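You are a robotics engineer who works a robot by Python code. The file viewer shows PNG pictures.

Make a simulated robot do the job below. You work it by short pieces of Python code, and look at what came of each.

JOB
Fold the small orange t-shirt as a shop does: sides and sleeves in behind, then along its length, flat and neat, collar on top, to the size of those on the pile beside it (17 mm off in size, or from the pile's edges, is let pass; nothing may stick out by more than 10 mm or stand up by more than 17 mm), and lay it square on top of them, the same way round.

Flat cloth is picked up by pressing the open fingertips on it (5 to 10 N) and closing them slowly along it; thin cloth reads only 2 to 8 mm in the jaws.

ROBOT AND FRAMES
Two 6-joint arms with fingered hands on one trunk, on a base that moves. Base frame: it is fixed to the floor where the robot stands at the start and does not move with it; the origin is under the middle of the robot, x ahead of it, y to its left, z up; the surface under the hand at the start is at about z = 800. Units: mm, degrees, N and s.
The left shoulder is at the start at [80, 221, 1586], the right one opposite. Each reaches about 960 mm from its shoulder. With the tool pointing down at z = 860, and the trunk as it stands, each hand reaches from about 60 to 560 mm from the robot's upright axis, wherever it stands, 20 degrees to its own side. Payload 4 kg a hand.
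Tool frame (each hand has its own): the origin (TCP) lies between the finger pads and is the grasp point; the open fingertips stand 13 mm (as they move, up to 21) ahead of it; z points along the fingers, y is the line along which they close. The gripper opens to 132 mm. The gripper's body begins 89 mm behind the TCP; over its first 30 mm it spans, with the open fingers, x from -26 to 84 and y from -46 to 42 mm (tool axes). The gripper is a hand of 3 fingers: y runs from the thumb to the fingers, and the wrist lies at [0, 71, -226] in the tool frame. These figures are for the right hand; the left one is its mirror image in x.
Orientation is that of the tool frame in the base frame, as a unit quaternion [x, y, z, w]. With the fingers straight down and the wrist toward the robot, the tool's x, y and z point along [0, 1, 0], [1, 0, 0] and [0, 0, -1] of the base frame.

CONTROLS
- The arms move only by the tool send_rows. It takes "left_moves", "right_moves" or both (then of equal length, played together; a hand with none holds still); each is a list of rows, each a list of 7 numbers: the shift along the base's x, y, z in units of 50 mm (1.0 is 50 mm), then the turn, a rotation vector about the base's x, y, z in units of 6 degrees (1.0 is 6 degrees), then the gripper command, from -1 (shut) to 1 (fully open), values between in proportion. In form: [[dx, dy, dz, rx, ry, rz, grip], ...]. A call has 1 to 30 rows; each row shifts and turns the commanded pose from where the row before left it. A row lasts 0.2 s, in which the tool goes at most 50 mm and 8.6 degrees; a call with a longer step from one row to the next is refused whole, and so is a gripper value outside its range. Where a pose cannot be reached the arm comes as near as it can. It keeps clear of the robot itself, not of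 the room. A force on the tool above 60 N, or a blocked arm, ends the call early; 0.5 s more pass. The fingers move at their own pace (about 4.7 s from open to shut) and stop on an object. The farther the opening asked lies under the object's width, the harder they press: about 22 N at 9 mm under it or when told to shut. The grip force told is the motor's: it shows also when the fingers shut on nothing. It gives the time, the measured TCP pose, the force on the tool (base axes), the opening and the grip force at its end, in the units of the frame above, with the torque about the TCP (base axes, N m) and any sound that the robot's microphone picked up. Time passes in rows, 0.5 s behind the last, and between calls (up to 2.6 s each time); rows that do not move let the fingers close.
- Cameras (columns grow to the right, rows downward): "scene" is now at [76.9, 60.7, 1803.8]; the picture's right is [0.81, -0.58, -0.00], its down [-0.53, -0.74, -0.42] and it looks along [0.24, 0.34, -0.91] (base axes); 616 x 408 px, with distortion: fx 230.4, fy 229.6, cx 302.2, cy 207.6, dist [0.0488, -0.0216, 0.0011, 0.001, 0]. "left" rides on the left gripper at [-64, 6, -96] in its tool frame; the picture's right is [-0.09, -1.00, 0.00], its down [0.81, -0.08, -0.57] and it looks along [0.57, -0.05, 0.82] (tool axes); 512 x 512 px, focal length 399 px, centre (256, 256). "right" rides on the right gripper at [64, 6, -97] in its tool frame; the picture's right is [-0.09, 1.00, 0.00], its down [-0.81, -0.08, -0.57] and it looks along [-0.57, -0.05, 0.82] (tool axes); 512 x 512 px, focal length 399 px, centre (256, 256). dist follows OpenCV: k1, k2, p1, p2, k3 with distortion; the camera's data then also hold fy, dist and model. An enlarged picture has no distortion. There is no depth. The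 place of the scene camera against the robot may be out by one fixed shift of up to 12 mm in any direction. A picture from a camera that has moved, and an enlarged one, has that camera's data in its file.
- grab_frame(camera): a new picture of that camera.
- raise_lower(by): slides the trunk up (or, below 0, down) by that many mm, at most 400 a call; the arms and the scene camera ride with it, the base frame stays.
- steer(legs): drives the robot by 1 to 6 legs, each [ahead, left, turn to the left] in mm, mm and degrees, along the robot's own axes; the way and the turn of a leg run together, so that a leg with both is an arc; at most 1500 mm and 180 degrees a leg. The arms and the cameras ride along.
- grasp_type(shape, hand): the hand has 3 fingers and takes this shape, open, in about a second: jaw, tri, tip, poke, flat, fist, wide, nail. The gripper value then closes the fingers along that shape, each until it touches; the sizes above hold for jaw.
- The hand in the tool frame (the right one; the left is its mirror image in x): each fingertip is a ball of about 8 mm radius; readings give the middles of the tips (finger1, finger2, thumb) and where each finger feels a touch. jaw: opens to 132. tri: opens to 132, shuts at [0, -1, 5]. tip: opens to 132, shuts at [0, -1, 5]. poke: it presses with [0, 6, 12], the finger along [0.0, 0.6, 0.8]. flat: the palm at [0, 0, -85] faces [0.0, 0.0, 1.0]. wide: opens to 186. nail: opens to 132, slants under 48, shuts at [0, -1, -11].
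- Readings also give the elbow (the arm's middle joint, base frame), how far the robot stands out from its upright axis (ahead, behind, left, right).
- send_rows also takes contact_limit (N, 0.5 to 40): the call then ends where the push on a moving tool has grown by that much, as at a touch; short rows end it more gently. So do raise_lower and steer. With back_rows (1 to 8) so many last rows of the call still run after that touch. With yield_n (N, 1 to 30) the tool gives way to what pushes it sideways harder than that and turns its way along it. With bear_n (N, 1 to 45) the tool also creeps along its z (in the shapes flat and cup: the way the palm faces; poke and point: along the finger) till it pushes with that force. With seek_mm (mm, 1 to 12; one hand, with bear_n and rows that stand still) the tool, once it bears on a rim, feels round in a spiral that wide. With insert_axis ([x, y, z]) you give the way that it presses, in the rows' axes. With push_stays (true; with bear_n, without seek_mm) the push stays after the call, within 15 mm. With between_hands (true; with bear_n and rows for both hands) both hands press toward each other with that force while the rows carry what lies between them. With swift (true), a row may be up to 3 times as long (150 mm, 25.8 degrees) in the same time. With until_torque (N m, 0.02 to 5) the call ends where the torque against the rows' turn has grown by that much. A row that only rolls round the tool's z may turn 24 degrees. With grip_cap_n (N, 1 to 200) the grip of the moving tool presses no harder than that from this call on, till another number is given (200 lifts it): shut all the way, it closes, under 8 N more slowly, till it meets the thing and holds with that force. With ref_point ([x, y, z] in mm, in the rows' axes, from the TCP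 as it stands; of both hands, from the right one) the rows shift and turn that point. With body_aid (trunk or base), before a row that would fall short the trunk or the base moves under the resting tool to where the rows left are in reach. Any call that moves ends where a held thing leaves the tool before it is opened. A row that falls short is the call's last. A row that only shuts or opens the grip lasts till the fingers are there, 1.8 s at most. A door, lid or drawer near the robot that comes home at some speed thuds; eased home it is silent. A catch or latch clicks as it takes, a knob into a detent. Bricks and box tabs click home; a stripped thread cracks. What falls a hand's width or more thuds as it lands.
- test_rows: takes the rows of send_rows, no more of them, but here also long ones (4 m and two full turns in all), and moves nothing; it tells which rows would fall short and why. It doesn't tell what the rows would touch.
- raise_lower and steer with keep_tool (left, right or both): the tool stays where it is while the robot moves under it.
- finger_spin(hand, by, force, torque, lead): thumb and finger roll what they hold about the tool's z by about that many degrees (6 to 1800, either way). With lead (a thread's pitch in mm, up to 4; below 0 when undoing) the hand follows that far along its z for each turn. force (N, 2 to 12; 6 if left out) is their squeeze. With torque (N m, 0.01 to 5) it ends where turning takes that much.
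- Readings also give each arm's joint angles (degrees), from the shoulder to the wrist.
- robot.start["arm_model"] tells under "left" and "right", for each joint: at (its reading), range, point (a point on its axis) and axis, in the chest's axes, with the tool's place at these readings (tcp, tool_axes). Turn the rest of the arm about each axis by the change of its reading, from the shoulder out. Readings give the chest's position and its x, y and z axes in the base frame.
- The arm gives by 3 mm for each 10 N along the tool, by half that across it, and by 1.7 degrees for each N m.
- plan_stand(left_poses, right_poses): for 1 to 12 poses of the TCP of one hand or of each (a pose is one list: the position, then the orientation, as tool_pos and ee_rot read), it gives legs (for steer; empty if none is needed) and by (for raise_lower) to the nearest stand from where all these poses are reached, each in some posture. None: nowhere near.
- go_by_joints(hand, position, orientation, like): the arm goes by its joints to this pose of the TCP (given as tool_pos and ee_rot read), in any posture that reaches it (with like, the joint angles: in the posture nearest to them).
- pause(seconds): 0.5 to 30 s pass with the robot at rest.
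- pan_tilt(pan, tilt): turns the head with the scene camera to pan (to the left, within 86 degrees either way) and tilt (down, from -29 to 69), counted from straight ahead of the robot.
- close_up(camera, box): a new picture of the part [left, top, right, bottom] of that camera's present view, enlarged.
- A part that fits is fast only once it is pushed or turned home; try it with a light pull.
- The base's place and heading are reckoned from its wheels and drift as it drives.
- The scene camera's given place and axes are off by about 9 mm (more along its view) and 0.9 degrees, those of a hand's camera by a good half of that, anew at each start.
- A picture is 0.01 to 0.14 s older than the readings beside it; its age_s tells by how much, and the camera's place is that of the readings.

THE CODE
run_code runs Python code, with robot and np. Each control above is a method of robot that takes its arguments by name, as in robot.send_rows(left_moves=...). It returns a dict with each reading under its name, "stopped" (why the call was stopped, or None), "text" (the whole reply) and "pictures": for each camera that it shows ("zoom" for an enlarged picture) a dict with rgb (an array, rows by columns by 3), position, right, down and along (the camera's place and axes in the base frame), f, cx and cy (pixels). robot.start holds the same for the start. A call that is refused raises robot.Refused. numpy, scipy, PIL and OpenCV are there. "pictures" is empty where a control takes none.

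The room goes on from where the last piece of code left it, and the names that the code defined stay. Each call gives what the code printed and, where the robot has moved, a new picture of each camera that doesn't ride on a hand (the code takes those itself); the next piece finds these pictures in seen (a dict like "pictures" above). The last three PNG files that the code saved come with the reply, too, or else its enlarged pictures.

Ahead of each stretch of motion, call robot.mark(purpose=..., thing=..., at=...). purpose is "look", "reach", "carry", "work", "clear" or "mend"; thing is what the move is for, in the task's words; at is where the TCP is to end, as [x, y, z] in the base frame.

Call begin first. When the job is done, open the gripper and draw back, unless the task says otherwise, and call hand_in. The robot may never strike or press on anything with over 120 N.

Request:
begin()

```text
The code runs in /workdir/runs/start0.
time_s: 0.0
left_tool_pos: [442.7, 594.8, 997.7]
left_ee_rot: [0.707, 0.707, 0.0, 0.0]
left_force: [0.0, 0.0, 0.0]
left_moment: [0.0, 0.0, 0.0]
left_grip_width: 131.9
left_gripper_force: 0.1
left_shape: jaw
left_fingertips: [[-12.5, 73.1, 4.5], [12.9, 73.9, 5.4], [-0.3, -75.6, 4.6]]
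left_joint angles: [40.9, 31.8, 0.0, 54.3, -27.7, -115.5, -46.3]
left_elbow: [254.0, 371.0, 1287.0]
right_tool_pos: [566.4, 19.9, 998.2]
right_ee_rot: [0.707, 0.707, -0.001, 0.0]
right_force: [0.0, 0.0, 0.0]
right_moment: [0.0, 0.0, 0.0]
right_grip_width: 131.9
right_gripper_force: 0.0
right_shape: jaw
right_fingertips: [[11.9, 74.1, 4.3], [-11.6, 73.9, 4.6], [0.1, -75.2, 4.4]]
right_joint angles: [-23.3, 41.0, 0.0, 38.2, 16.4, -115.8, 25.6]
right_elbow: [332.0, -112.0, 1327.0]
trunk travel left (down, up): [-838.0, 2.0]
robot x, y, heading: [4.3, 1.7, 0.1]
stands out: [700.0, 290.0, 650.0, 310.0]
chest position: [4.6, 2.6, 1585.4]
chest axes: [[1.0, 0.0, -0.0029], [0.0, 1.0, -0.0016], [0.0029, 0.0016, 1.0]]
head pan, tilt: [54.2, 65.0]
at 0 s; pictures: scene
```

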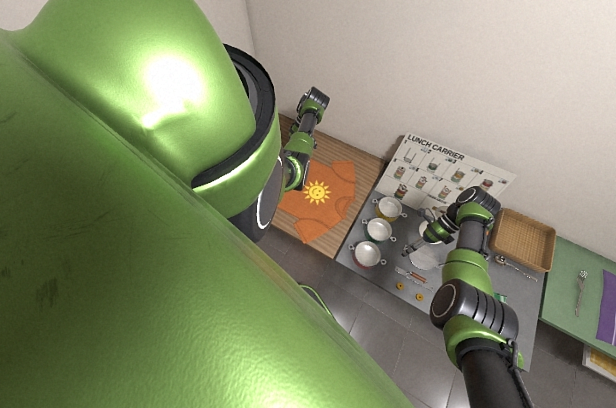

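```python
import json
from PIL import Image
st=robot.start
print({k:(v if k not in('pictures',) else list(v.keys())) for k,v in st.items() if k!='text'})
def save(p,name,scale=1):
    im=Image.fromarray(np.asarray(p['rgb']).astype(np.uint8))
    if scale!=1: im=im.resize((int(im.width*scale),int(im.height*scale)),Image.LANCZOS)
    im.save(name)
def camdata(p): return {k:v for k,v in p.items() if k!='rgb'}
r=robot.grab_frame(camera='left'); pl=r['pictures']['left']; save(pl,'l.png'); print(camdata(pl))
r=robot.grab_frame(camera='right'); pr=r['pictures']['right']; save(pr,'r.png'); print(camdata(pr))
r=robot.close_up(camera='scene',box=[230,90,410,270]); pz=r['pictures']['zoom']; save(pz,'z.png'); print(camdata(pz), pz['rgb'].shape)
print(camdata(st['pictures']['scene']))
```

```text
{'stopped': None, 'time_s': 0.0, 'left_tool_pos': [442.7, 594.8, 997.7], 'left_ee_rot': [0.707, 0.707, 0.0, 0.0], 'left_force': [0.0, 0.0, 0.0], 'left_moment': [0.0, 0.0, 0.0], 'left_grip_width': 131.9, 'left_gripper_force': 0.1, 'left_shape': 'jaw', 'left_fingertips': [[-12.5, 73.1, 4.5], [12.9, 73.9, 5.4], [-0.3, -75.6, 4.6]], 'left_joint angles': [40.9, 31.8, 0.0, 54.3, -27.7, -115.5, -46.3], 'left_elbow': [254.0, 371.0, 1287.0], 'right_tool_pos': [566.4, 19.9, 998.2], 'right_ee_rot': [0.707, 0.707, -0.001, 0.0], 'right_force': [0.0, 0.0, 0.0], 'right_moment': [0.0, 0.0, 0.0], 'right_grip_width': 131.9, 'right_gripper_force': 0.0, 'right_shape': 'jaw', 'right_fingertips': [[11.9, 74.1, 4.3], [-11.6, 73.9, 4.6], [0.1, -75.2, 4.4]], 'right_joint angles': [-23.3, 41.0, 0.0, 38.2, 16.4, -115.8, 25.6], 'right_elbow': [332.0, -112.0, 1327.0], 'trunk travel left (down, up)': [-838.0, 2.0], 'robot x, y, heading': [4.3, 1.7, 0.1], 'stands out': [700.0, 290.0, 650.0, 310.0], 'chest position': [4.6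, 2.6, 1585.4], 'chest axes': [[1.0, 0.0, -0.0029], [0.0, 1.0, -0.0016], [0.0029, 0.0016, 1.0]], 'head pan, tilt': [54.2, 65.0], 'pictures': ['scene', 'right', 'left'], 'arm_model': {'left': {'at': [40.87, 31.81, 0.0, 54.33, -27.75, -115.54, -46.35], 'range': [[-107.0, 107.0], [-66.0, 124.0], [0.0, 0.0], [2.0, 147.0], [-164.0, 164.0], [-115.0, 115.0], [-172.0, 172.0]], 'point': [[75.0, 218.1, 104.3], [75.3, 218.3, 0.7], [120.5, 257.2, -94.7], [250.1, 369.2, -297.2], [330.8, 439.1, -342.1], [506.3, 590.9, -357.0], [461.6, 591.1, -410.9]], 'axis': [[-0.0029, -0.0016, 1.0], [0.6544, -0.7561, 0.0007], [0.0, 0.0, 0.0], [0.6544, -0.7561, 0.0007], [-0.7546, -0.653, 0.0642], [0.5568, -0.689, -0.464], [0.6386, -0.0021, 0.7695]], 'slides': [False, False, False, False, False, False, False], 'tcp': [436.8, 591.6, -583.0], 'tool_axes': [[0.0, 1.0, 0.0028], [1.0, 0.0, 0.0054], [0.0054, 0.0028, -1.0]]}, 'right': {'at': [-23.34, 40.98, 0.0, 38.19, 16.42, -115.78, 25.58], 'range': [[-107.0, 107.0], [-66.0, 124.0], [0.0, 0.0], [2.0, 147.0], [-164.0, 164.0], [-115.0, 115.0], [-172.0, 172.0]], 'point': [[75.0, -223.6, 103.6], [75.3, -223.4, 0.0], [143.3, -194.0, -84.7], [328.2, -114.2, -257.3], [420.5, -74.3, -314.8], [630.4, 16.2, -357.8], [585.6, 16.3, -411.6]], 'axis': [[0.0029, 0.0016, -1.0], [0.3962, -0.9182, -0.0003], [0.0, 0.0, 0.0], [0.3962, -0.9182, -0.0003], [0.9023, 0.3894, -0.1847], [0.3321, -0.9013, -0.2781], [-0.6398, 0.0014, -0.7685]], 'slides': [False, False, False, False, False, False, False], 'tcp': [560.5, 16.7, -583.6], 'tool_axes': [[-0.0002, 1.0, 0.002], [1.0, 0.0002, 0.0039], [0.0039, 0.002, -1.0]]}}}
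{'position': array([ 448.7,  531. , 1094.1]), 'right': array([-9.958e-01, -9.140e-02, -3.000e-04]), 'down': array([-0.075 ,  0.8151,  0.5745]), 'along': array([-0.0523,  0.5721, -0.8185]), 'f': 398.6, 'cx': 256.0, 'cy': 256.0, 'age_s': 0.033}
{'position': array([ 572.5,   83.9, 1094.3]), 'right': array([ 9.956e-01, -9.360e-02, -9.000e-04]), 'down': array([-0.0759, -0.8136,  0.5764]), 'along': array([-0.0547, -0.5738, -0.8171]), 'f': 398.6, 'cx': 256.0, 'cy': 256.0, 'age_s': 0.034}
{'position': array([  76.9,   60.7, 1803.8]), 'right': array([ 0.8113, -0.5846, -0.0014]), 'down': array([-0.5309, -0.7358, -0.4204]), 'along': array([ 0.2447,  0.3419, -0.9073]), 'f': 527.9, 'cx': 268.1, 'cy': 267.7, 'age_s': 0.028} (411, 616, 3)
{'position': array([  76.9,   60.7, 1803.8]), 'right': array([ 0.8113, -0.5846, -0.0014]), 'down': array([-0.5309, -0.7358, -0.4204]), 'along': array([ 0.2447,  0.3419, -0.9073]), 'f': 230.4, 'cx': 302.2, 'cy': 207.6, 'fy': 229.6, 'dist': array([ 0.0488, -0.0216,  0.0011,  0.001 ,  0.    ]), 'model': 'radial', 'age_s': 0.028}
at 0 s; pictures: l.png, r.png, z.png
```

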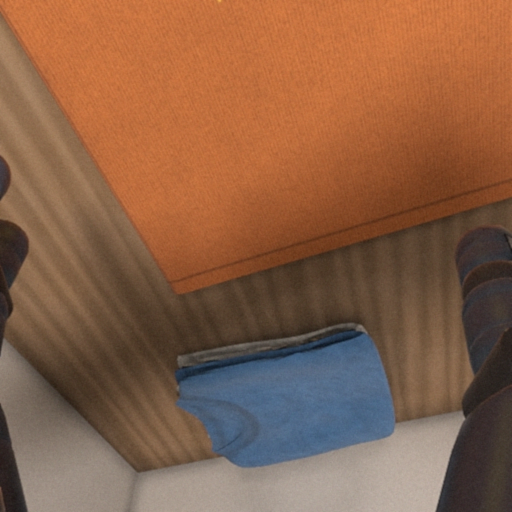

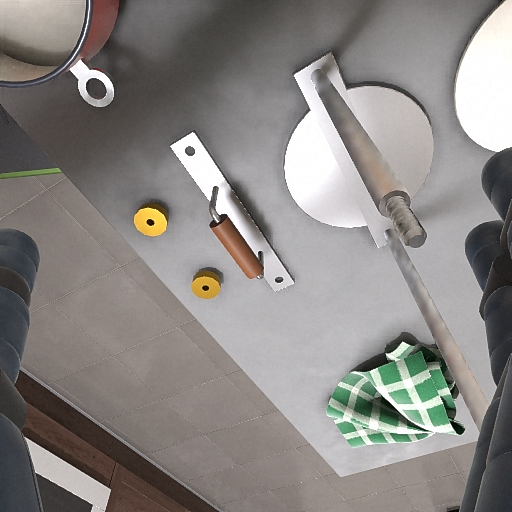

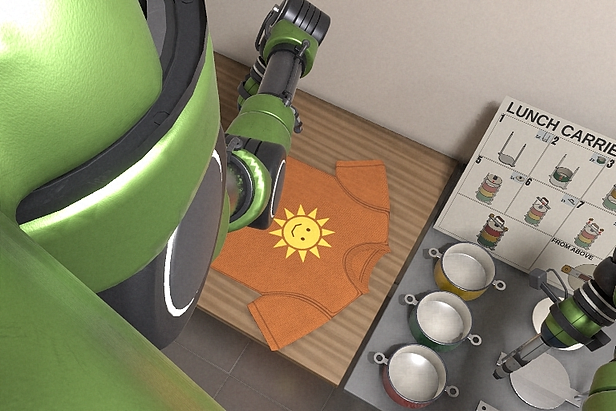

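```python
import cv2
def proj(p,P):
    P=np.asarray(P,float); d=P-np.asarray(p['position'])
    x=d@np.asarray(p['right']); y=d@np.asarray(p['down']); z=d@np.asarray(p['along'])
    z=np.where(z<1e-3,np.nan,z)
    x=x/z;y=y/z
    if 'dist' in p and p['dist'] is not None:
        k1,k2,p1,p2,k3=p['dist']; r2=x*x+y*y
        rad=1+k1*r2+k2*r2*r2+k3*r2**3
        xd=x*rad+2*p1*x*y+p2*(r2+2*x*x); yd=y*rad+p1*(r2+2*y*y)+2*p2*x*y
        x=np.where(r2<4,xd,np.nan);y=np.where(r2<4,yd,np.nan)
    return np.stack([p['f']*x+p['cx'],p.get('fy',p['f'])*y+p['cy']],-1)
def ray(p,u,v):
    if 'dist' in p and p['dist'] is not None:
        K=np.array([[p['f'],0,p['cx']],[0,p.get('fy',p['f']),p['cy']],[0,0,1]])
        x,y=cv2.undistortPoints(np.array([[[u,v]]],float),K,np.asarray(p['dist'],float))[0,0]
    else: x=(u-p['cx'])/p['f'];y=(v-p['cy'])/p.get('fy',p['f'])
    d=x*np.asarray(p['right'])+y*np.asarray(p['down'])+np.asarray(p['along'])
    return d/np.linalg.norm(d)
def back(p,u,v,z=800):
    d=ray(p,u,v);o=np.asarray(p['position']);return o+d*(z-o[2])/d[2]
def ortho(p,x0,x1,y0,y1,z=800,s=1.0,grid=50,name=None):
    # image up = +x, image left = +y
    H=int((x1-x0)*s);W=int((y1-y0)*s)
    X=x1-(np.arange(H)+.5)/s;Y=y1-(np.arange(W)+.5)/s
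    P=np.stack(np.broadcast_arrays(X[:,None],Y[None,:],z*np.ones((1,1))),-1)
    uv=np.nan_to_num(proj(p,P),nan=-10).astype(np.float32)
    im=cv2.remap(np.asarray(p['rgb']).astype(np.uint8),uv[...,0],uv[...,1],cv2.INTER_CUBIC)
    raw=im.copy()
    if grid:
        ov=im.copy()
        for x in range(int(np.ceil(x0/grid))*grid,int(x1)+1,grid):
            r=int(round((x1-x)*s));cv2.line(ov,(0,r),(W,r),(0,255,255),1)
        for y in range(int(np.ceil(y0/grid))*grid,int(y1)+1,grid):
            c=int(round((y1-y)*s));cv2.line(ov,(c,0),(c,H),(0,255,255),1)
        im=cv2.addWeighted(ov,.3,im,.7,0)
        for x in range(int(np.ceil(x0/grid))*grid,int(x1)+1,grid):
            r=int(round((x1-x)*s));cv2.putText(im,str(x),(2,r-2),0,.4,(255,255,255),1,cv2.LINE_AA)
        for y in range(int(np.ceil(y0/grid))*grid,int(y1)+1,grid):
            c=int(round((y1-y)*s));cv2.putText(im,str(y),(c+2,12),0,.4,(255,255,255),1,cv2.LINE_AA)
    if name: Image.fromarray(im).save(name)
    return raw
ortho(pz,150,950,50,1250,s=0.9,name='o1.png')
ortho(pl,150,950,50,1250,s=0.9,name='o2.png')
r=robot.close_up(camera='scene',box=[280,150,370,250]); pz2=r['pictures']['zoom']; save(pz2,'z.png',1.6)
for uv in [(178,293),(139,471),(178,357),(362,324),(394,432),(243,466)]: print(uv,back(pl,*uv).round())
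```

```text
(178, 293) [501. 787. 800.]
(139, 471) [ 564. 1132.  800.]
(178, 357) [503. 879. 800.]
(362, 324) [314. 811. 800.]
(394, 432) [ 225. 1000.  800.]
(243, 466) [ 415. 1104.  800.]
at 0 s; pictures: o1.png, o2.png, z.png
```

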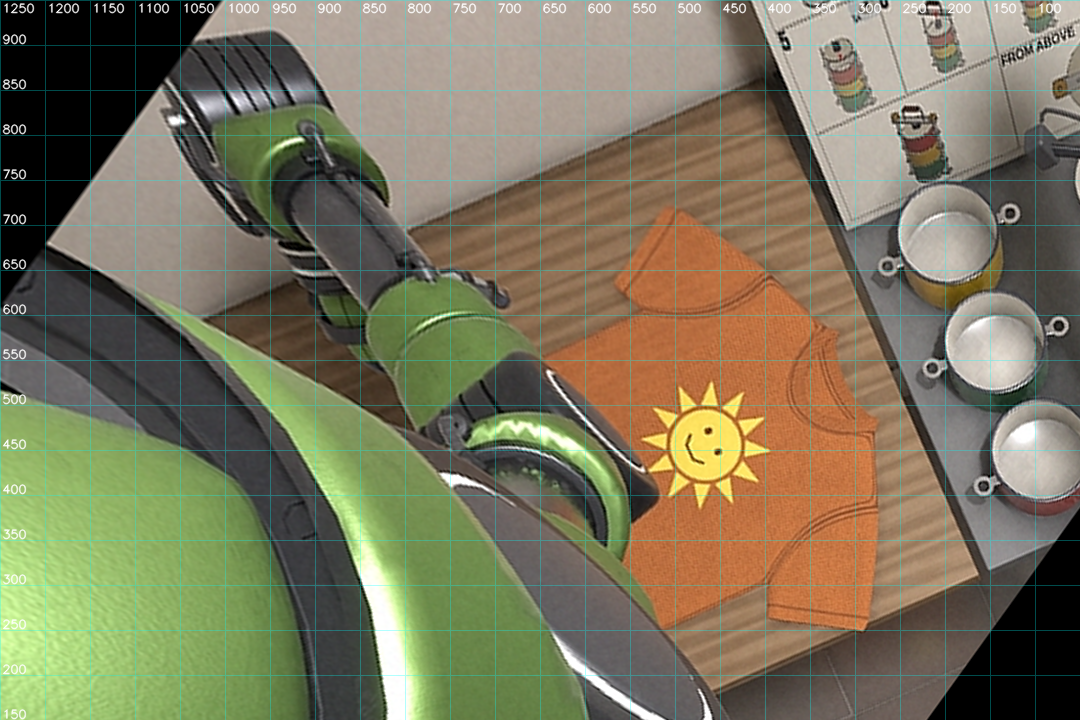

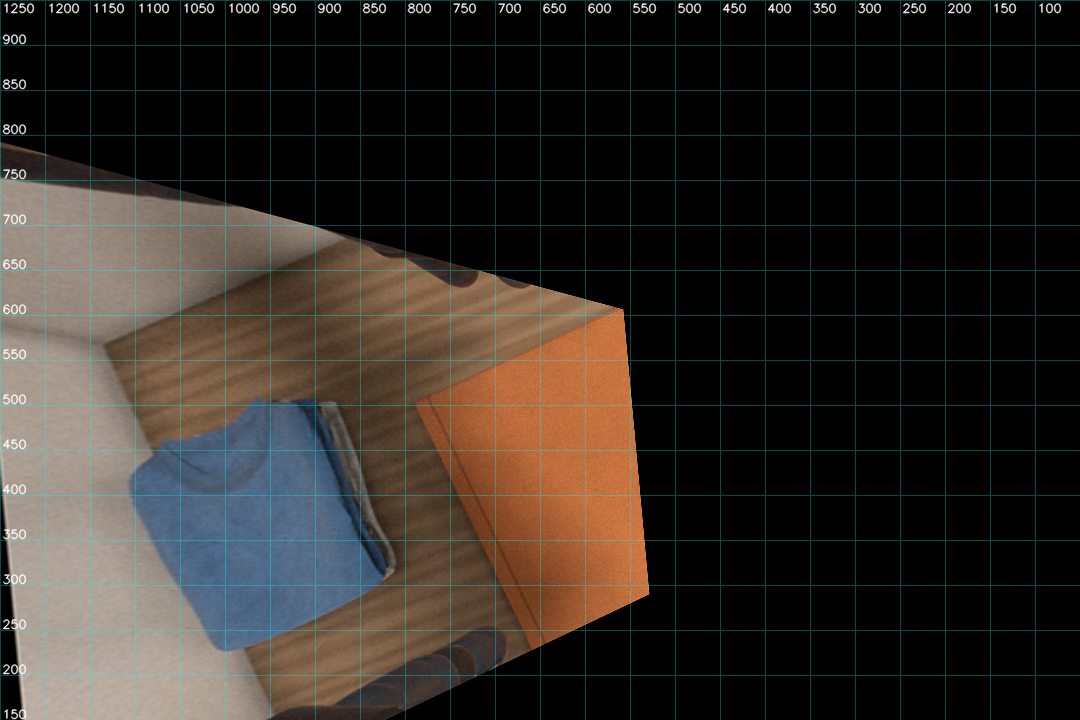

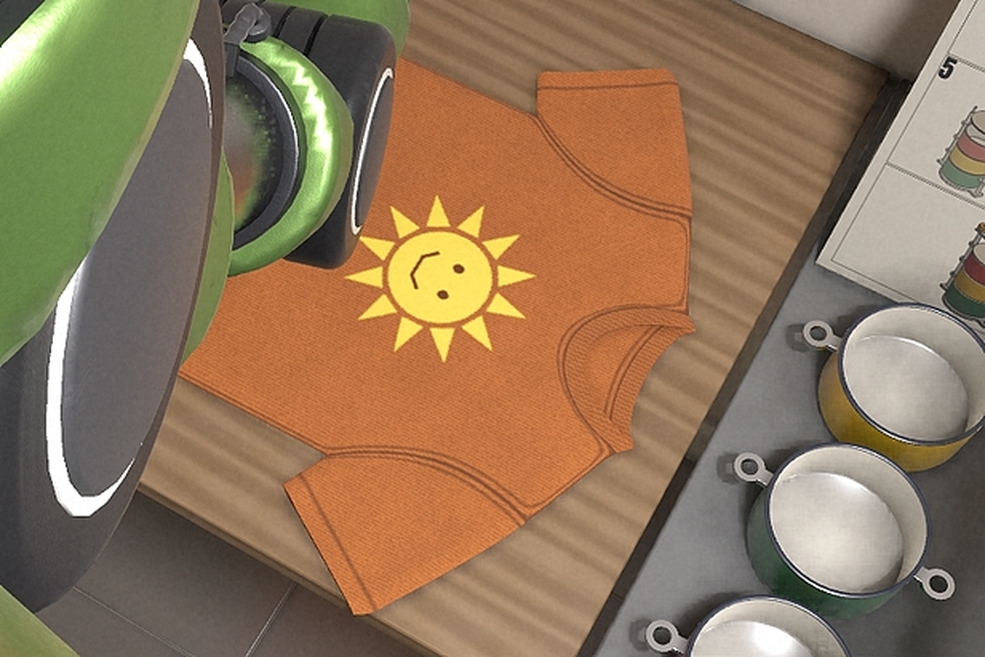

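```python
import time,datetime
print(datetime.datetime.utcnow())
from scipy.spatial.transform import Rotation as Rot
AM=st['arm_model']
def fk(side,q,pts=False):
    m=AM[side]; R=np.eye(3); t=np.zeros(3); P=[];A=[]
    for i in range(7):
        a=np.array(m['axis'][i]); p=np.array(m['point'][i])
        P.append(R@p+t); A.append(R@a)
        if np.linalg.norm(a)<.5: continue
        Ri=Rot.from_rotvec(a/np.linalg.norm(a)*np.radians(q[i]-m['at'][i])).as_matrix()
        t=R@(p-Ri@p)+t; R=R@Ri
    T=R@np.array(m['tcp'])+t; RT=R@np.array(m['tool_axes']).T
    return (T,RT,np.array(P),np.array(A)) if pts else (T,RT)
for s in('left','right'):
    T,R,P,A=fk(s,[0]*7,True); print(s,T.round(),R.round(2),P.round(),A.round(2),sep='\n')
t0=time.time()
r=robot.close_up(camera='left',box=[150,290,420,500]); save(r['pictures']['zoom'],'z.png',1.8); plz=r['pictures']['zoom']
print(time.time()-t0)
r=robot.close_up(camera='left',box=[120,200,260,340]); save(r['pictures']['zoom'],'z2.png',1.5)
r=robot.close_up(camera='scene',box=[250,210,400,330]); save(r['pictures']['zoom'],'z3.png',1.5)
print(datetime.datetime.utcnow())
```

```text
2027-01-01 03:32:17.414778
left
[ 169.  220. -934.]
[[-0.    0.76  0.64]
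 [ 1.   -0.    0.  ]
 [ 0.    0.64 -0.76]]
[[  75.  218.  104.]
 [  75.  218.    1.]
 [  76.  218. -112.]
 [ 114.  219. -374.]
 [  77.  219. -484.]
 [  77.  219. -716.]
 [  78.  220. -786.]]
[[-0. -0.  1.]
 [ 0. -1. -0.]
 [ 0.  0.  0.]
 [ 0. -1. -0.]
 [-0. -0.  1.]
 [ 0. -1. -0.]
 [-0. -0.  1.]]
right
[ 169. -222. -935.]
[[ 0.    0.76  0.65]
 [ 1.   -0.    0.  ]
 [ 0.    0.65 -0.76]]
[[  75. -224.  104.]
 [  75. -223.    0.]
 [  76. -223. -113.]
 [ 114. -223. -375.]
 [  77. -223. -484.]
 [  77. -222. -717.]
 [  78. -222. -787.]]
[[ 0.  0. -1.]
 [ 0. -1. -0.]
 [ 0.  0.  0.]
 [ 0. -1. -0.]
 [ 0.  0. -1.]
 [ 0. -1. -0.]
 [ 0.  0. -1.]]
1.0168063640594482
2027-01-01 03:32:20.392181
at 0 s; pictures: z.png, z2.png, z3.png
```

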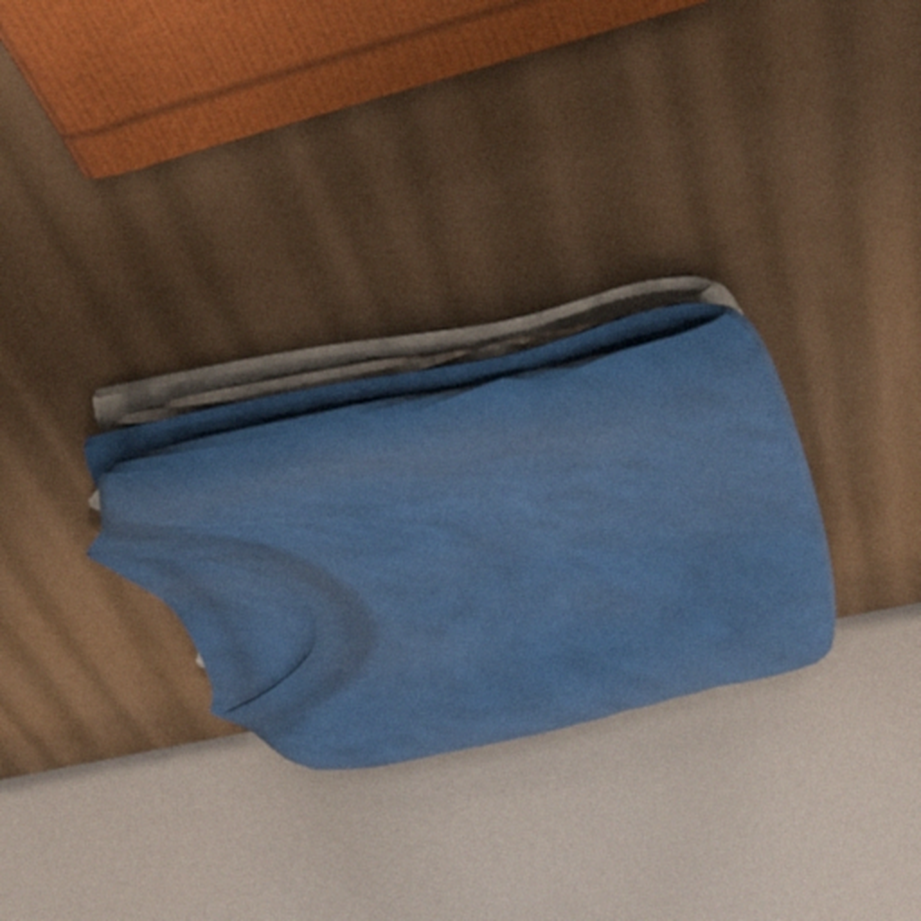

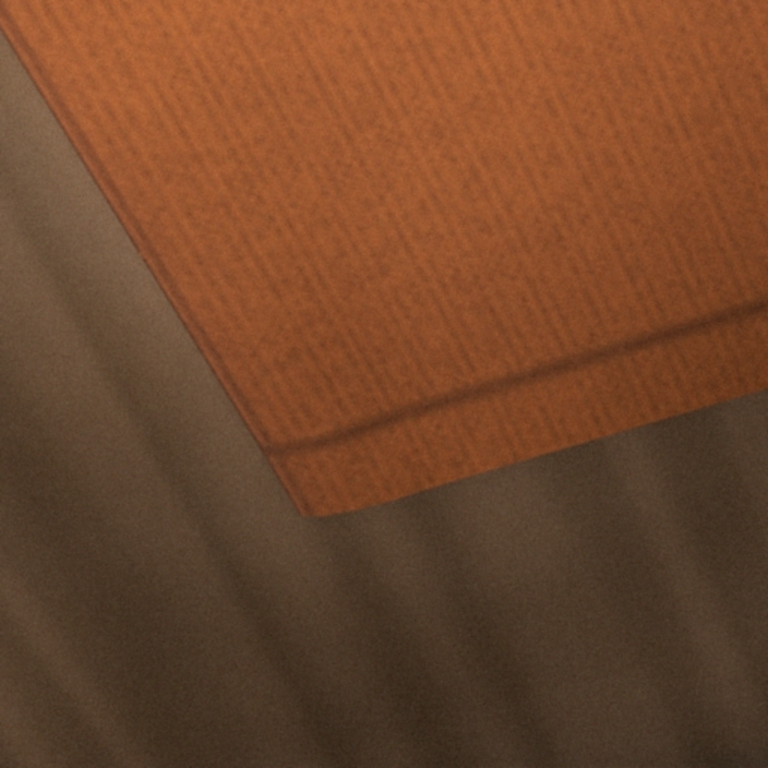

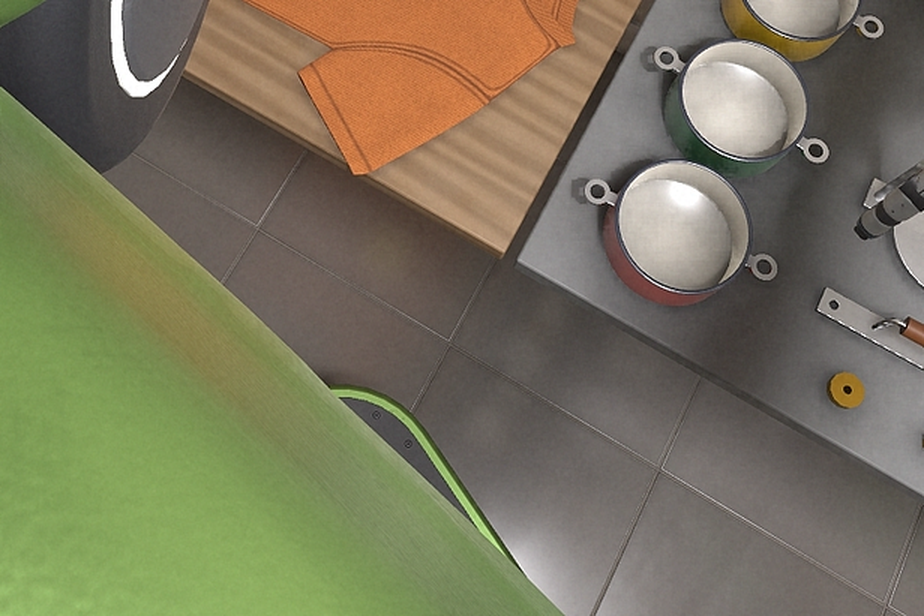

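```python
import os,shutil,importlib.util
print(os.cpu_count(),shutil.which('gcc'),shutil.which('cc'),importlib.util.find_spec('numba'),importlib.util.find_spec('matplotlib'))
# table edge directions
a=back(pl,139,471);b=back(pl,460,410);c=back(pl,0,343)
print(a,b,c,np.degrees(np.arctan2(*(a-b)[[1,0]])),np.degrees(np.arctan2(*(a-c)[[1,0]]))-90)
h0=back(pl,178,293);h1=back(pl,511,198);h2=back(pl,0,24)
print(h0,h1,h2,np.degrees(np.arctan2(*(h0-h1)[[1,0]])),np.degrees(np.arctan2(*(h0-h2)[[1,0]]))-90)
pz3=r['pictures']['zoom']
f=lambda u,v,z=800: back(pz3,u/1.5,v/1.5,z)
e0=f(503,251);e1=f(186,73);e2=f(641,1)
print(e0,e1,e2,np.degrees(np.arctan2(*(e1-e0)[[1,0]]))-90,np.degrees(np.arctan2(*(e2-e0)[[1,0]])))
for z in(200,300,400): print(z,[f(u,v,z).round() for u,v in[(332,386),(390,398),(420,420),(520,565)]])
def tri(obs):
    A=np.zeros((3,3));b=np.zeros(3)
    for p,u,v in obs:
        d=ray(p,u,v);M=np.eye(3)-np.outer(d,d);A+=M;b+=M@np.asarray(p['position'])
    X=np.linalg.solve(A,b)
    return X,[np.linalg.norm(np.cross(X-np.asarray(p['position']),ray(p,u,v))).round(1) for p,u,v in obs]
r=robot.close_up(camera='scene',box=[380,190,500,310]); save(r['pictures']['zoom'],'z.png',1.5);pz4=r['pictures']['zoom']
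```

```text
2 None None None None
[ 564.1001266  1131.64345738  800.        ] [157.44689608 945.13843007 800.        ] [691.00398573 874.247349   800.        ] 24.63780292481824 26.24465422673235
[500.82338402 786.86642718 800.        ] [227.56315007 659.75762562 800.        ] [609.67043577 570.89999999 800.        ] 24.945804603046287 26.748098335079533
[312.39961851 164.07352694 800.        ] [182.3666181  454.62458134 800.        ] [560.42774677 269.14264774 800.        ] 24.11038942893947 22.958378616556757
200 [array([166., 219., 200.]), array([218., 164., 200.]), array([233., 121., 200.]), array([231., -82., 200.])]
300 [array([161., 209., 300.]), array([209., 158., 300.]), array([223., 117., 300.]), array([221., -73., 300.])]
400 [array([155., 199., 400.]), array([200., 151., 400.]), array([214., 113., 400.]), array([212., -64., 400.])]
at 0 s; pictures: z.png
```

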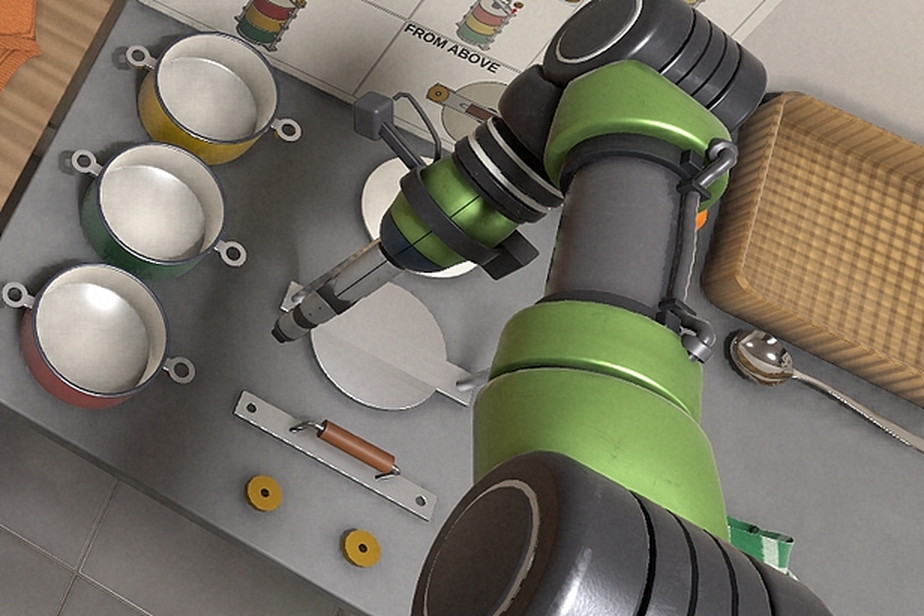

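```python
b=back(pr,319,76,803);print('rod1 base',b)
for z in range(960,1060,10): print(z,back(pr,415,238,z).round())
print('rod2 base',back(pr,391,237,803))
IDX=[0,1,3,4,5,6]
def _rot(a,th):
    K=np.array([[0,-a[2],a[1]],[a[2],0,-a[0]],[-a[1],a[0],0]]);return np.eye(3)+np.sin(th)*K+(1-np.cos(th))*K@K
_M={s:dict(a=[np.array(AM[s]['axis'][i])/np.linalg.norm(AM[s]['axis'][i]) for i in IDX],p=[np.array(AM[s]['point'][i]) for i in IDX],at=np.array(AM[s]['at'])[IDX],lo=np.array(AM[s]['range'])[IDX,0],hi=np.array(AM[s]['range'])[IDX,1],tcp=np.array(AM[s]['tcp']),R=Rot.from_matrix(np.array(AM[s]['tool_axes']).T).as_matrix()) for s in AM}
def fk6(s,q):
    m=_M[s];R=np.eye(3);t=np.zeros(3);P=[];A=[]
    for i in range(6):
        P.append(R@m['p'][i]+t);A.append(R@m['a'][i])
        Ri=_rot(m['a'][i],np.radians(q[i]-m['at'][i]));t=R@(m['p'][i]-Ri@m['p'][i])+t;R=R@Ri
    return R@m['tcp']+t,R@m['R'],np.array(P),np.array(A)
def ik6(s,T,RT,q0,it=40):
    m=_M[s];q=np.array(q0,float)
    for k in range(it):
        t,R,P,A=fk6(s,q);e=np.r_[T-t,200*Rot.from_matrix(RT@R.T).as_rotvec()]
        if np.linalg.norm(e)<.3:break
        J=np.vstack([np.cross(A,t-P).T,200*A.T])
        dq=np.degrees(np.linalg.solve(J.T@J+25*np.eye(6),J.T@e));dq*=min(1,25/np.abs(dq).max())
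        q=np.clip(q+dq,m['lo'],m['hi'])
    return q,np.linalg.norm(e),P
def ori(yaw,tilt=0,tdir=0):
    # yaw: heading of tool y (deg from ahead); fingers tilted by tilt toward heading tdir
    y=np.array([np.cos(np.radians(yaw)),np.sin(np.radians(yaw)),0]);z=np.array([0,0,-1.]);R=np.c_[np.cross(y,z),y,z]
    ax=np.array([np.sin(np.radians(tdir)),-np.cos(np.radians(tdir)),0])
    return _rot(ax,np.radians(tilt))@R
def best(s,T,RT):
    sg=1 if s=='left' else -1
    out=[]
    for q4,q5,q6 in[(0,-80,0),(60,-60,60),(-60,-60,-60),(60,-60,-60),(-60,-60,60),(0,-30,150),(0,-30,-150)]:
        q,e,P=ik6(s,T,RT,[0,20,60,q4,q5,q6])
        if e<1.5: return q.round()
    return None
for dz in(0,-150,-300):
  for nm,R in[('y fwd',ori(0)),('y fwd tilt20',ori(0,20)),('y left',ori(90)),('y 160',ori(160))]:
    print(dz,nm,[x for x in range(200,850,50) if best('left',np.array([x,210,815-1585-dz]),R) is not None])
```

```text
rod1 base [609.51834642  24.10414506 803.        ]
960 [628.  -8. 960.]
970 [623.  -1. 970.]
980 [619.   6. 980.]
990 [615.  13. 990.]
1000 [ 611.   20. 1000.]
1010 [ 607.   26. 1010.]
1020 [ 603.   33. 1020.]
1030 [ 599.   40. 1030.]
1040 [ 595.   47. 1040.]
1050 [ 591.   54. 1050.]
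rod2 base [ 671.14684547 -111.49498143  803.        ]
0 y fwd [200, 250, 300, 350, 400, 450]
0 y fwd tilt20 [200, 250, 300, 350, 400, 450, 500, 550]
0 y left [200, 250, 300, 350, 400, 450, 500]
0 y 160 [200, 250, 300, 350, 400, 450, 500, 550, 600]
-150 y fwd [600]
-150 y fwd tilt20 [200, 250, 300, 350, 400, 450, 500, 550, 600, 650]
-150 y left [200, 250, 300, 350, 400, 450, 500, 550, 600, 650]
-150 y 160 [200, 250, 300, 350, 400, 450, 500, 550, 600, 650, 700]
-300 y fwd []
-300 y fwd tilt20 [750]
-300 y left [500, 550, 600, 650, 700, 750]
-300 y 160 [300, 350, 400, 450, 500, 550, 600, 650, 700, 750, 800]
at 0 s; pictures: none, as the robot has not moved
```

```python
from scipy.spatial.transform import Slerp
S=dict(st)   # last readings
LOG=[]
def upd(r):
    global S
    if 'left_tool_pos' in r: S=r; LOG.append({k:v for k,v in r.items() if k not in('pictures','text')})
    return r
def cur(s): return np.array(S[s+'_tool_pos'],float),Rot.from_quat(S[s+'_ee_rot']).as_matrix()
def gval(w): return float(np.clip(2*w/132-1,-1,1))
def torows(start,poses):
    p,R=start;rows=[]
    for P,Q,w in poses:
        rows.append([*((np.asarray(P)-p)/50),*(np.degrees(Rot.from_matrix(Q@R.T).as_rotvec())/6),gval(w)]);p,R=np.asarray(P,float),Q
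    return [[float(x) for x in r_] for r_ in rows]
def maxstep(rows):
    a=np.array(rows);return (50*np.linalg.norm(a[:,:3],axis=1).max()).round(1),(6*np.linalg.norm(a[:,3:6],axis=1).max()).round(1)
def show(r=None):
    r=r or S
    print('t',r.get('time_s'),'stopped',r.get('stopped'))
    for s in('left','right'):
        print(s,r[s+'_tool_pos'],'F',r[s+'_force'],'w',r[s+'_grip_width'],'gf',r[s+'_gripper_force'],'tips',r[s+'_fingertips'],'q',r[s+'_joint angles'])
sm=lambda t: (lambda u:u*u*(3-2*u))(np.clip(t,0,1))
def ease(t,a=.2):
    t=np.clip(t,0,1);v=1/(1-a)
    return np.where(t<a,v*t*t/(2*a),np.where(t>1-a,1-v*(1-t)**2/(2*a),v*(t-a/2)))
N=27
pL,RL=cur('left');pR,RR=cur('right')
L=[];Rr=[]
for i in range(1,N+1):
    t=i/N
    k=ease((i-2)/(N-2),.12); up=sm(i/5); tl=14*sm(i/3)*(1-sm((i-6)/12))
    m=ease((i-3)/(N-3),.2)
    P=pR+(np.array([380,-330,0])-pR)*m*[1,1,0]+[0,0,up*(1075-pR[2])]
    Rr.append((P,ori(-162*k,tl,20),44))
    k2=ease(t,.15)
    P=pL+(np.array([380,330,1075])-pL)*k2
    L.append((P,ori(162*k2,8*np.sin(np.pi*min(1,t*1.5)),40),44))
rl,rr=torows(cur('left'),L),torows(cur('right'),Rr)
print(maxstep(rl),maxstep(rr))
t=robot.test_rows(left_moves=rl,right_moves=rr);print(t['text'])
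for s,PP in(('left',L),('right',Rr)):
    q=np.array(S[s+'_joint angles'])[IDX]
    for i,(P,Q,w) in enumerate(PP):
        q,e,_=ik6(s,P-np.array(S['chest position']),Q,q)
        if i%3==2:print(s,i,P.round(),q.round(),round(e,1))
```

```text
(np.float64(12.3), np.float64(7.2)) (np.float64(22.7), np.float64(7.6))
left hand would fall short: row 2, 3, 4, 5, 6, 7, 8, 9, 10, 11, 12, 13, 14, 15, 16, 17, 18, 19, 20, 21, 22, 23, 24, 25, 26 (row 2: joint 5 at its end (1 is at the shoulder); short by 5.0 mm and 3.0 degrees; another posture of the arm reaches the last pose; with body_aid the robot looks for a place from which the rows are in reach)
right hand would fall short: row 1, 2, 3, 4, 5, 6, 7, 8, 9, 10, 11, 12, 13, 14, 15 (row 1: joint 5 at its end (1 is at the shoulder); short by 8.0 mm and 3.0 degrees; another posture of the arm reaches the last pose; with body_aid the robot looks for a place from which the rows are in reach)
left fingertips at the last pose, as now bent (base frame): [[313.0, 364.0, 1072.0], [305.0, 341.0, 1072.0], [451.0, 306.0, 1073.0]]
right fingertips at the last pose, as now bent (base frame): [[312.0, -365.0, 1071.0], [304.0, -343.0, 1071.0], [450.0, -308.0, 1072.0]]
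left 2 [ 440.  582. 1001.] [  41.   28.   61.  -23. -115.  -38.] 17.6
left 5 [ 432.  549. 1011.] [  41.   22.   73.  -10. -115.  -16.] 66.4
left 8 [ 424.  514. 1021.] [  42.   17.   84.    7. -115.   10.] 93.3
left 11 [ 415.  480. 1031.] [  43.   12.   91.   24. -115.   38.] 84.2
left 14 [ 407.  445. 1041.] [  43.    7.   98.   36. -115.   64.] 48.0
left 17 [ 399.  410. 1052.] [  41.    2.  105.   42. -115.   87.] 0.0
left 20 [ 391.  376. 1062.] [  38.   -6.  116.   41. -101.  107.] 0.0
left 23 [ 383.  343. 1071.] [ 33. -14. 124.  33. -87. 127.] 0.0
left 26 [ 380.  330. 1075.] [ 29. -16. 127.  29. -82. 136.] 0.0
right 2 [ 566.   20. 1048.] [ -24.   27.   71.   17. -115.   29.] 30.6
right 5 [ 557.    3. 1075.] [ -20.   23.   82.   28. -115.   47.] 31.9
right 8 [ 531.  -46. 1075.] [ -14.   15.   92.   37. -115.   65.] 9.9
right 11 [ 502. -100. 1075.] [  -6.    9.  101.   42. -113.   82.] 0.0
right 14 [ 473. -155. 1075.] [   1.    3.  108.   43. -108.   98.] 0.0
right 17 [ 444. -210. 1075.] [   9.   -3.  115.   41. -102.  110.] 0.0
right 20 [ 415. -264. 1075.] [ 19. -10. 121.  37. -95. 119.] 0.0
right 23 [ 389. -313. 1075.] [ 27. -14. 125.  32. -87. 129.] 0.0
right 26 [ 380. -330. 1075.] [ 30. -16. 127.  28. -82. 136.] 0.0
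at 0 s; pictures: scene
```

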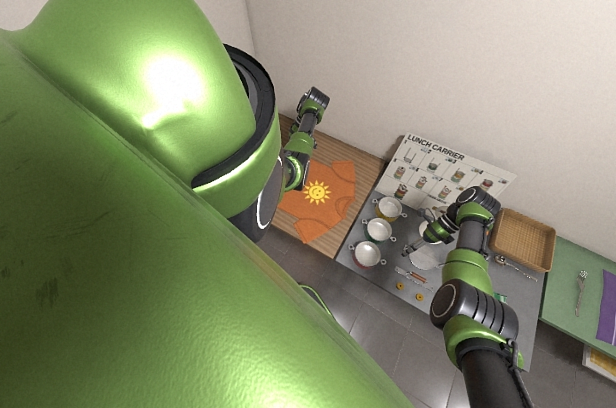

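```python
N=28
L=[];Rr=[]
for i in range(1,N+1):
    t=i/N
    k=ease((i-3)/(N-3),.1); up=sm((i-.5)/5.5); tl=30*ease(i/5,.15)*(1-sm((i-6)/16))
    m=ease((i-4)/(N-4),.2)
    P=pR+(np.array([380,-330,0])-pR)*m*[1,1,0]+[0,0,up*(1070-pR[2])]
    Rr.append((P,ori(-162*k,tl,20),132 if i<6 else 44))
    k2=ease((i-1)/(N-1),.15)
    P=pL+(np.array([380,330,1070])-pL)*k2
    L.append((P,ori(162*k2,33*ease(i/9,.2)*(1-sm((i-10)/17)),42),44))
rl,rr=torows(cur('left'),L),torows(cur('right'),Rr)
print(maxstep(rl),maxstep(rr))
t=robot.test_rows(left_moves=rl,right_moves=rr);print(t['text'])
def chk(s,PP,every=3,q=None,chest=None,Rc=None):
    q=np.array(S[s+'_joint angles'])[IDX] if q is None else q
    chest=np.array(S['chest position']) if chest is None else chest
    Rc=np.array(S['chest axes']).T if Rc is None else Rc
    for i,(P,Q,w) in enumerate(PP):
        q0=q;q,e,J=ik6(s,Rc.T@(P-chest),Rc.T@Q,q)
        if i%every==every-1 or e>1 or i==len(PP)-1:print(s,i,np.round(P),q.round(),'err',round(e,1),'dq',np.abs(q-q0).max().round())
    return q
chk('left',L);chk('right',Rr)
# clearance of the right fingertips from the rod top
for P,Q,w in Rr[:8]: print((P+Q@np.array([0,74,5])).round(),(P+Q@np.array([0,-75,5])).round())
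```

```text
(np.float64(12.3), np.float64(8.4)) (np.float64(20.6), np.float64(7.7))
right hand would fall short: row 1, 2, 3, 4, 5, 6, 7, 8, 9, 10, 11, 12, 13, 14, 15, 16, 17, 18, 19 (row 1: joint 5 at its end (1 is at the shoulder); short by 2.0 mm and 4.0 degrees; another posture of the arm reaches the last pose; with body_aid the robot looks for a place from which the rows are in reach)
left fingertips at the last pose, as now bent (base frame): [[313.0, 364.0, 1067.0], [305.0, 341.0, 1067.0], [451.0, 306.0, 1068.0]]
right fingertips at the last pose, as now bent (base frame): [[312.0, -365.0, 1066.0], [304.0, -342.0, 1066.0], [450.0, -308.0, 1067.0]]
left 2 [441. 589. 999.] [  41.   24.   67.  -25. -114.  -41.] err 0.0 dq 7.0
left 5 [ 435.  560. 1007.] [  41.   12.   86.  -14. -113.  -21.] err 0.0 dq 8.0
left 8 [ 426.  526. 1017.] [  41.    3.   99.    0. -109.    1.] err 0.0 dq 7.0
left 11 [ 418.  491. 1026.] [  42.   -1.  105.   14. -109.   21.] err 0.0 dq 7.0
left 14 [ 410.  457. 1035.] [  42.   -4.  109.   27. -109.   44.] err 0.0 dq 8.0
left 17 [ 402.  422. 1045.] [  42.   -6.  113.   37. -105.   69.] err 0.0 dq 8.0
left 20 [ 394.  387. 1054.] [ 39.  -9. 117.  40. -98.  94.] err 0.0 dq 8.0
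left 23 [ 385.  353. 1064.] [ 34. -13. 122.  36. -88. 118.] err 0.0 dq 8.0
left 26 [ 380.  331. 1070.] [ 30. -16. 126.  29. -82. 135.] err 0.3 dq 3.0
left 27 [ 380.  330. 1070.] [ 29. -16. 126.  29. -81. 136.] err 0.0 dq 1.0
right 0 [ 566.   20. 1000.] [ -23.   37.   47.   16. -115.   26.] err 3.1 dq 9.0
right 1 [ 566.   20. 1011.] [ -24.   30.   61.   16. -115.   26.] err 5.3 dq 15.0
right 2 [ 566.   20. 1029.] [ -24.   24.   73.   15. -115.   26.] err 1.5 dq 12.0
right 5 [ 562.   12. 1070.] [ -22.   15.   92.   22. -110.   36.] err 0.0 dq 6.0
right 8 [ 541.  -27. 1070.] [ -16.    9.   99.   33. -106.   52.] err 0.0 dq 5.0
right 11 [ 512.  -82. 1070.] [  -8.    4.  105.   41. -105.   69.] err 0.0 dq 6.0
right 14 [ 483. -137. 1070.] [   0.    0.  109.   45. -104.   86.] err 0.0 dq 6.0
right 17 [ 454. -191. 1070.] [   8.   -4.  114.   43. -101.  102.] err 0.0 dq 5.0
right 20 [ 425. -246. 1070.] [ 16.  -8. 119.  39. -97. 114.] err 0.0 dq 4.0
right 23 [ 396. -300. 1070.] [ 25. -13. 123.  35. -90. 123.] err 0.0 dq 3.0
right 26 [ 381. -328. 1070.] [ 29. -16. 126.  29. -82. 135.] err 0.3 dq 3.0
right 27 [ 380. -330. 1070.] [ 29. -16. 126.  29. -81. 136.] err 0.0 dq 1.0
[ 641.   20. 1000.] [492.  20. 989.]
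[ 640.   20. 1020.] [494.  21. 992.]
[ 639.   19. 1047.] [ 496.   22. 1002.]
[ 636.   16. 1074.] [ 500.   25. 1014.]
[ 633.    8. 1093.] [ 502.   29. 1026.]
[ 629.   -6. 1097.] [ 499.   32. 1034.]
[ 622.  -24. 1094.] [ 496.   32. 1037.]
[ 613.  -45. 1090.] [ 492.   27. 1041.]
at 0 s; pictures: scene
```

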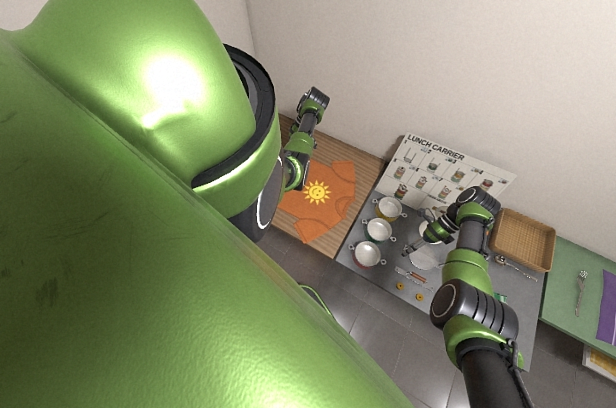

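```python
Rr=[]
for i in range(1,N+1):
    k=ease((i-3)/(N-3),.1); up=sm((i-1)/6); tl=30*ease(i/5,.15)*(1-sm((i-6)/16))
    m=ease((i-5)/(N-5),.2)
    P=pR+(np.array([380,-330,0])-pR)*m*[1,1,0]+[0,0,up*(1070-pR[2])]+np.array([30,12,0])*min(1,i/3)*(1-m)
    Rr.append((P,ori(-162*k,tl,20),132 if i<7 else 44))
rl,rr=torows(cur('left'),L),torows(cur('right'),Rr)
print(maxstep(rl),maxstep(rr))
for P,Q,w in Rr[:9]: print((P+Q@np.array([0,74,5])).round(),(P+Q@np.array([0,-75,5])).round())
t=robot.test_rows(left_moves=rl,right_moves=rr);print(t['text'])
if 'fall short' not in t['text']:
    robot.mark(purpose='reach',thing='orange t-shirt',at=[380,330,1070])
    t0=time.time();r=upd(robot.send_rows(left_moves=rl,right_moves=rr));print(r['text'],time.time()-t0)
```

```text
(np.float64(12.3), np.float64(8.4)) (np.float64(22.9), np.float64(7.7))
[651.  24. 999.] [502.  24. 988.]
[ 660.   28. 1012.] [514.  29. 985.]
[ 669.   31. 1034.] [526.  34. 990.]
[ 666.   28. 1059.] [530.  37. 999.]
[ 664.   22. 1080.] [ 533.   43. 1013.]
[ 662.   12. 1092.] [ 532.   50. 1029.]
[ 656.   -3. 1094.] [ 530.   52. 1037.]
[ 647.  -22. 1090.] [ 526.   50. 1041.]
[ 635.  -45. 1085.] [ 521.   42. 1045.]
every row is in reach
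left fingertips at the last pose, as now bent (base frame): [[313.0, 364.0, 1067.0], [305.0, 341.0, 1067.0], [451.0, 306.0, 1068.0]]
right fingertips at the last pose, as now bent (base frame): [[311.0, -366.0, 1066.0], [304.0, -343.0, 1066.0], [449.0, -309.0, 1067.0]]
time_s: 7.0
left_tool_pos: [379.4, 329.8, 1072.0]
left_ee_rot: [-0.588, 0.809, -0.001, 0.001]
left_force: [-0.3, -0.2, -0.2]
left_moment: [0.04, -0.03, -0.02]
left_grip_width: 43.0
left_gripper_force: 0.1
left_shape: jaw
left_fingertips: [[-11.4, 30.1, 5.5], [11.8, 29.4, 5.5], [0.6, -31.1, 3.8]]
left_joint angles: [29.6, -16.3, 0.0, 126.6, 28.7, -81.8, 135.6]
left_elbow: [20.0, 187.0, 1215.0]
right_tool_pos: [377.9, -331.5, 1071.0]
right_ee_rot: [0.81, -0.587, 0.001, 0.0]
right_force: [1.1, -0.3, 1.6]
right_moment: [0.04, 0.23, 0.02]
right_grip_width: 44.2
right_gripper_force: 0.1
right_shape: jaw
right_fingertips: [[11.8, 29.6, 5.1], [-11.4, 30.1, 5.0], [-0.4, -31.4, 3.7]]
right_joint angles: [30.0, -16.4, 0.0, 126.5, 28.9, -81.8, 135.1]
right_elbow: [20.0, -186.0, 1215.0]
left joints allow a turn about the tool's z of: [50.0, -30.0]
right joints allow a turn about the tool's z of: [30.0, -50.0]
trunk travel left (down, up): [-838.0, 2.0]
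robot x, y, heading: [4.3, 1.7, 0.1]
stands out: [450.0, 290.0, 420.0, 420.0]
chest position: [1.4, 0.1, 1585.4]
chest axes: [[1.0, 0.0, -0.0009], [0.0, 1.0, 0.0], [0.0009, 0.0, 1.0]]
head pan, tilt: [54.2, 65.0] 5.274875164031982
at 7 s; pictures: scene
```

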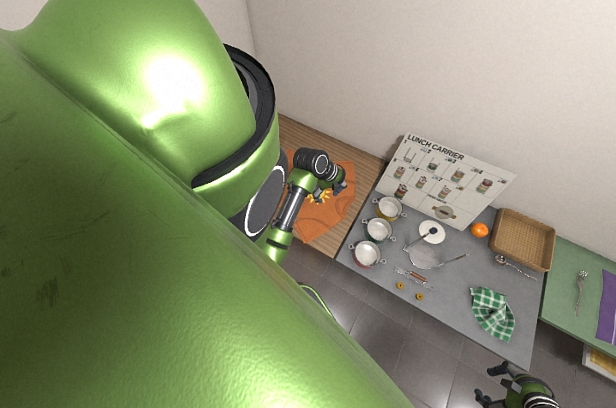

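```python
robot.mark(purpose='reach',thing='orange t-shirt',at=[183,785,1070])
r=upd(robot.steer(legs=[[36,326,24.2]]));print(r['text'])
robot.mark(purpose='look',thing='orange t-shirt and pile')
r=upd(robot.pan_tilt(pan=8,tilt=62));print(r['head pan, tilt'],list(r['pictures']))
```

```text
time_s: 9.5
left_tool_pos: [178.5, 779.8, 1072.9]
left_ee_rot: [0.744, -0.668, -0.001, -0.001]
left_force: [0.1, -0.1, 0.5]
left_moment: [0.0, 0.05, -0.01]
left_grip_width: 43.0
left_gripper_force: 0.1
left_shape: jaw
left_fingertips: [[-11.4, 30.1, 5.5], [11.8, 29.4, 5.5], [0.6, -31.1, 3.8]]
left_joint angles: [29.6, -16.2, 0.0, 126.6, 28.7, -81.9, 135.6]
left_elbow: [-92.0, 505.0, 1215.0]
right_tool_pos: [447.8, 175.9, 1070.2]
right_ee_rot: [0.914, -0.405, 0.0, 0.0]
right_force: [1.4, 0.4, 0.4]
right_moment: [-0.08, 0.24, 0.01]
right_grip_width: 44.2
right_gripper_force: 0.0
right_shape: jaw
right_fingertips: [[11.8, 29.6, 5.1], [-11.4, 30.1, 5.0], [-0.4, -31.4, 3.7]]
right_joint angles: [29.9, -16.4, 0.0, 126.5, 28.8, -81.8, 135.1]
right_elbow: [61.0, 164.0, 1215.0]
trunk travel left (down, up): [-838.0, 2.0]
robot x, y, heading: [-36.8, 326.8, 24.1]
stands out: [450.0, 290.0, 420.0, 420.0]
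chest position: [-30.9, 323.1, 1585.4]
chest axes: [[0.9125, 0.409, -0.0008], [-0.409, 0.9125, 0.0025], [0.0018, -0.0019, 1.0]]
head pan, tilt: [54.2, 65.0]
[8.0, 61.9] []
at 11 s; pictures: scene
```

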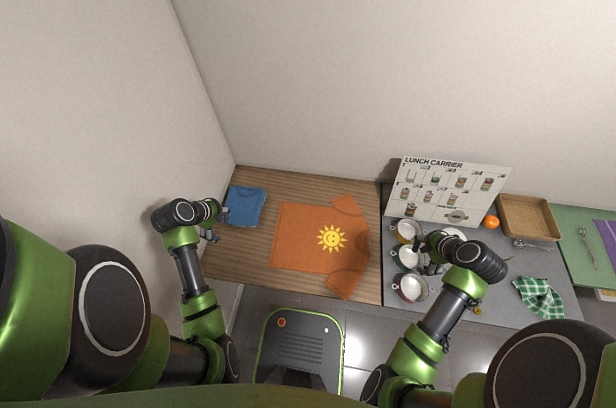

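```python
TH=np.radians(24.1);RT=_rot(np.array([0,0,1.]),TH)   # table -> base
t2b=lambda P: RT@np.asarray(P,float)
b2t=lambda P: RT.T@np.asarray(P,float)
def tcam(p):
    q=dict(p)
    for k in('position','right','down','along'): q[k]=b2t(p[k])
    return q
def grab(c): return tcam(robot.grab_frame(camera=c)['pictures'][c])
def zoom(c,box): return tcam(robot.close_up(camera=c,box=[int(round(b)) for b in box])['pictures']['zoom'])
def curT(s):
    p,R=cur(s);return b2t(p),RT.T@R
A0=grab('scene');print(camdata(A0))
A1=zoom('scene',[195,160,400,310]);save(A1,'a1.png',1.6)
A2=zoom('scene',[195,175,297,243]);
A3=zoom('scene',[255,185,390,305])
ortho(A1,300,1000,0,880,s=1.2,name='o1.png')
save(A2,'a2.png',1.6)
AL=grab('left');AR=grab('right')
```

```text
{'position': array([ 209.47920849,  322.58132496, 1808.        ]), 'right': array([ 1.39985665e-01, -9.90169336e-01, -2.00000000e-04]), 'down': array([-0.87396342, -0.12338946, -0.4701    ]), 'along': array([ 0.465381  ,  0.06591642, -0.8826    ]), 'f': 230.4, 'cx': 302.2, 'cy': 207.6, 'fy': 229.6, 'dist': array([ 0.0488, -0.0216,  0.0011,  0.001 ,  0.    ]), 'model': 'radial', 'age_s': 0.025}
at 11 s; pictures: a1.png, o1.png, a2.png
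```

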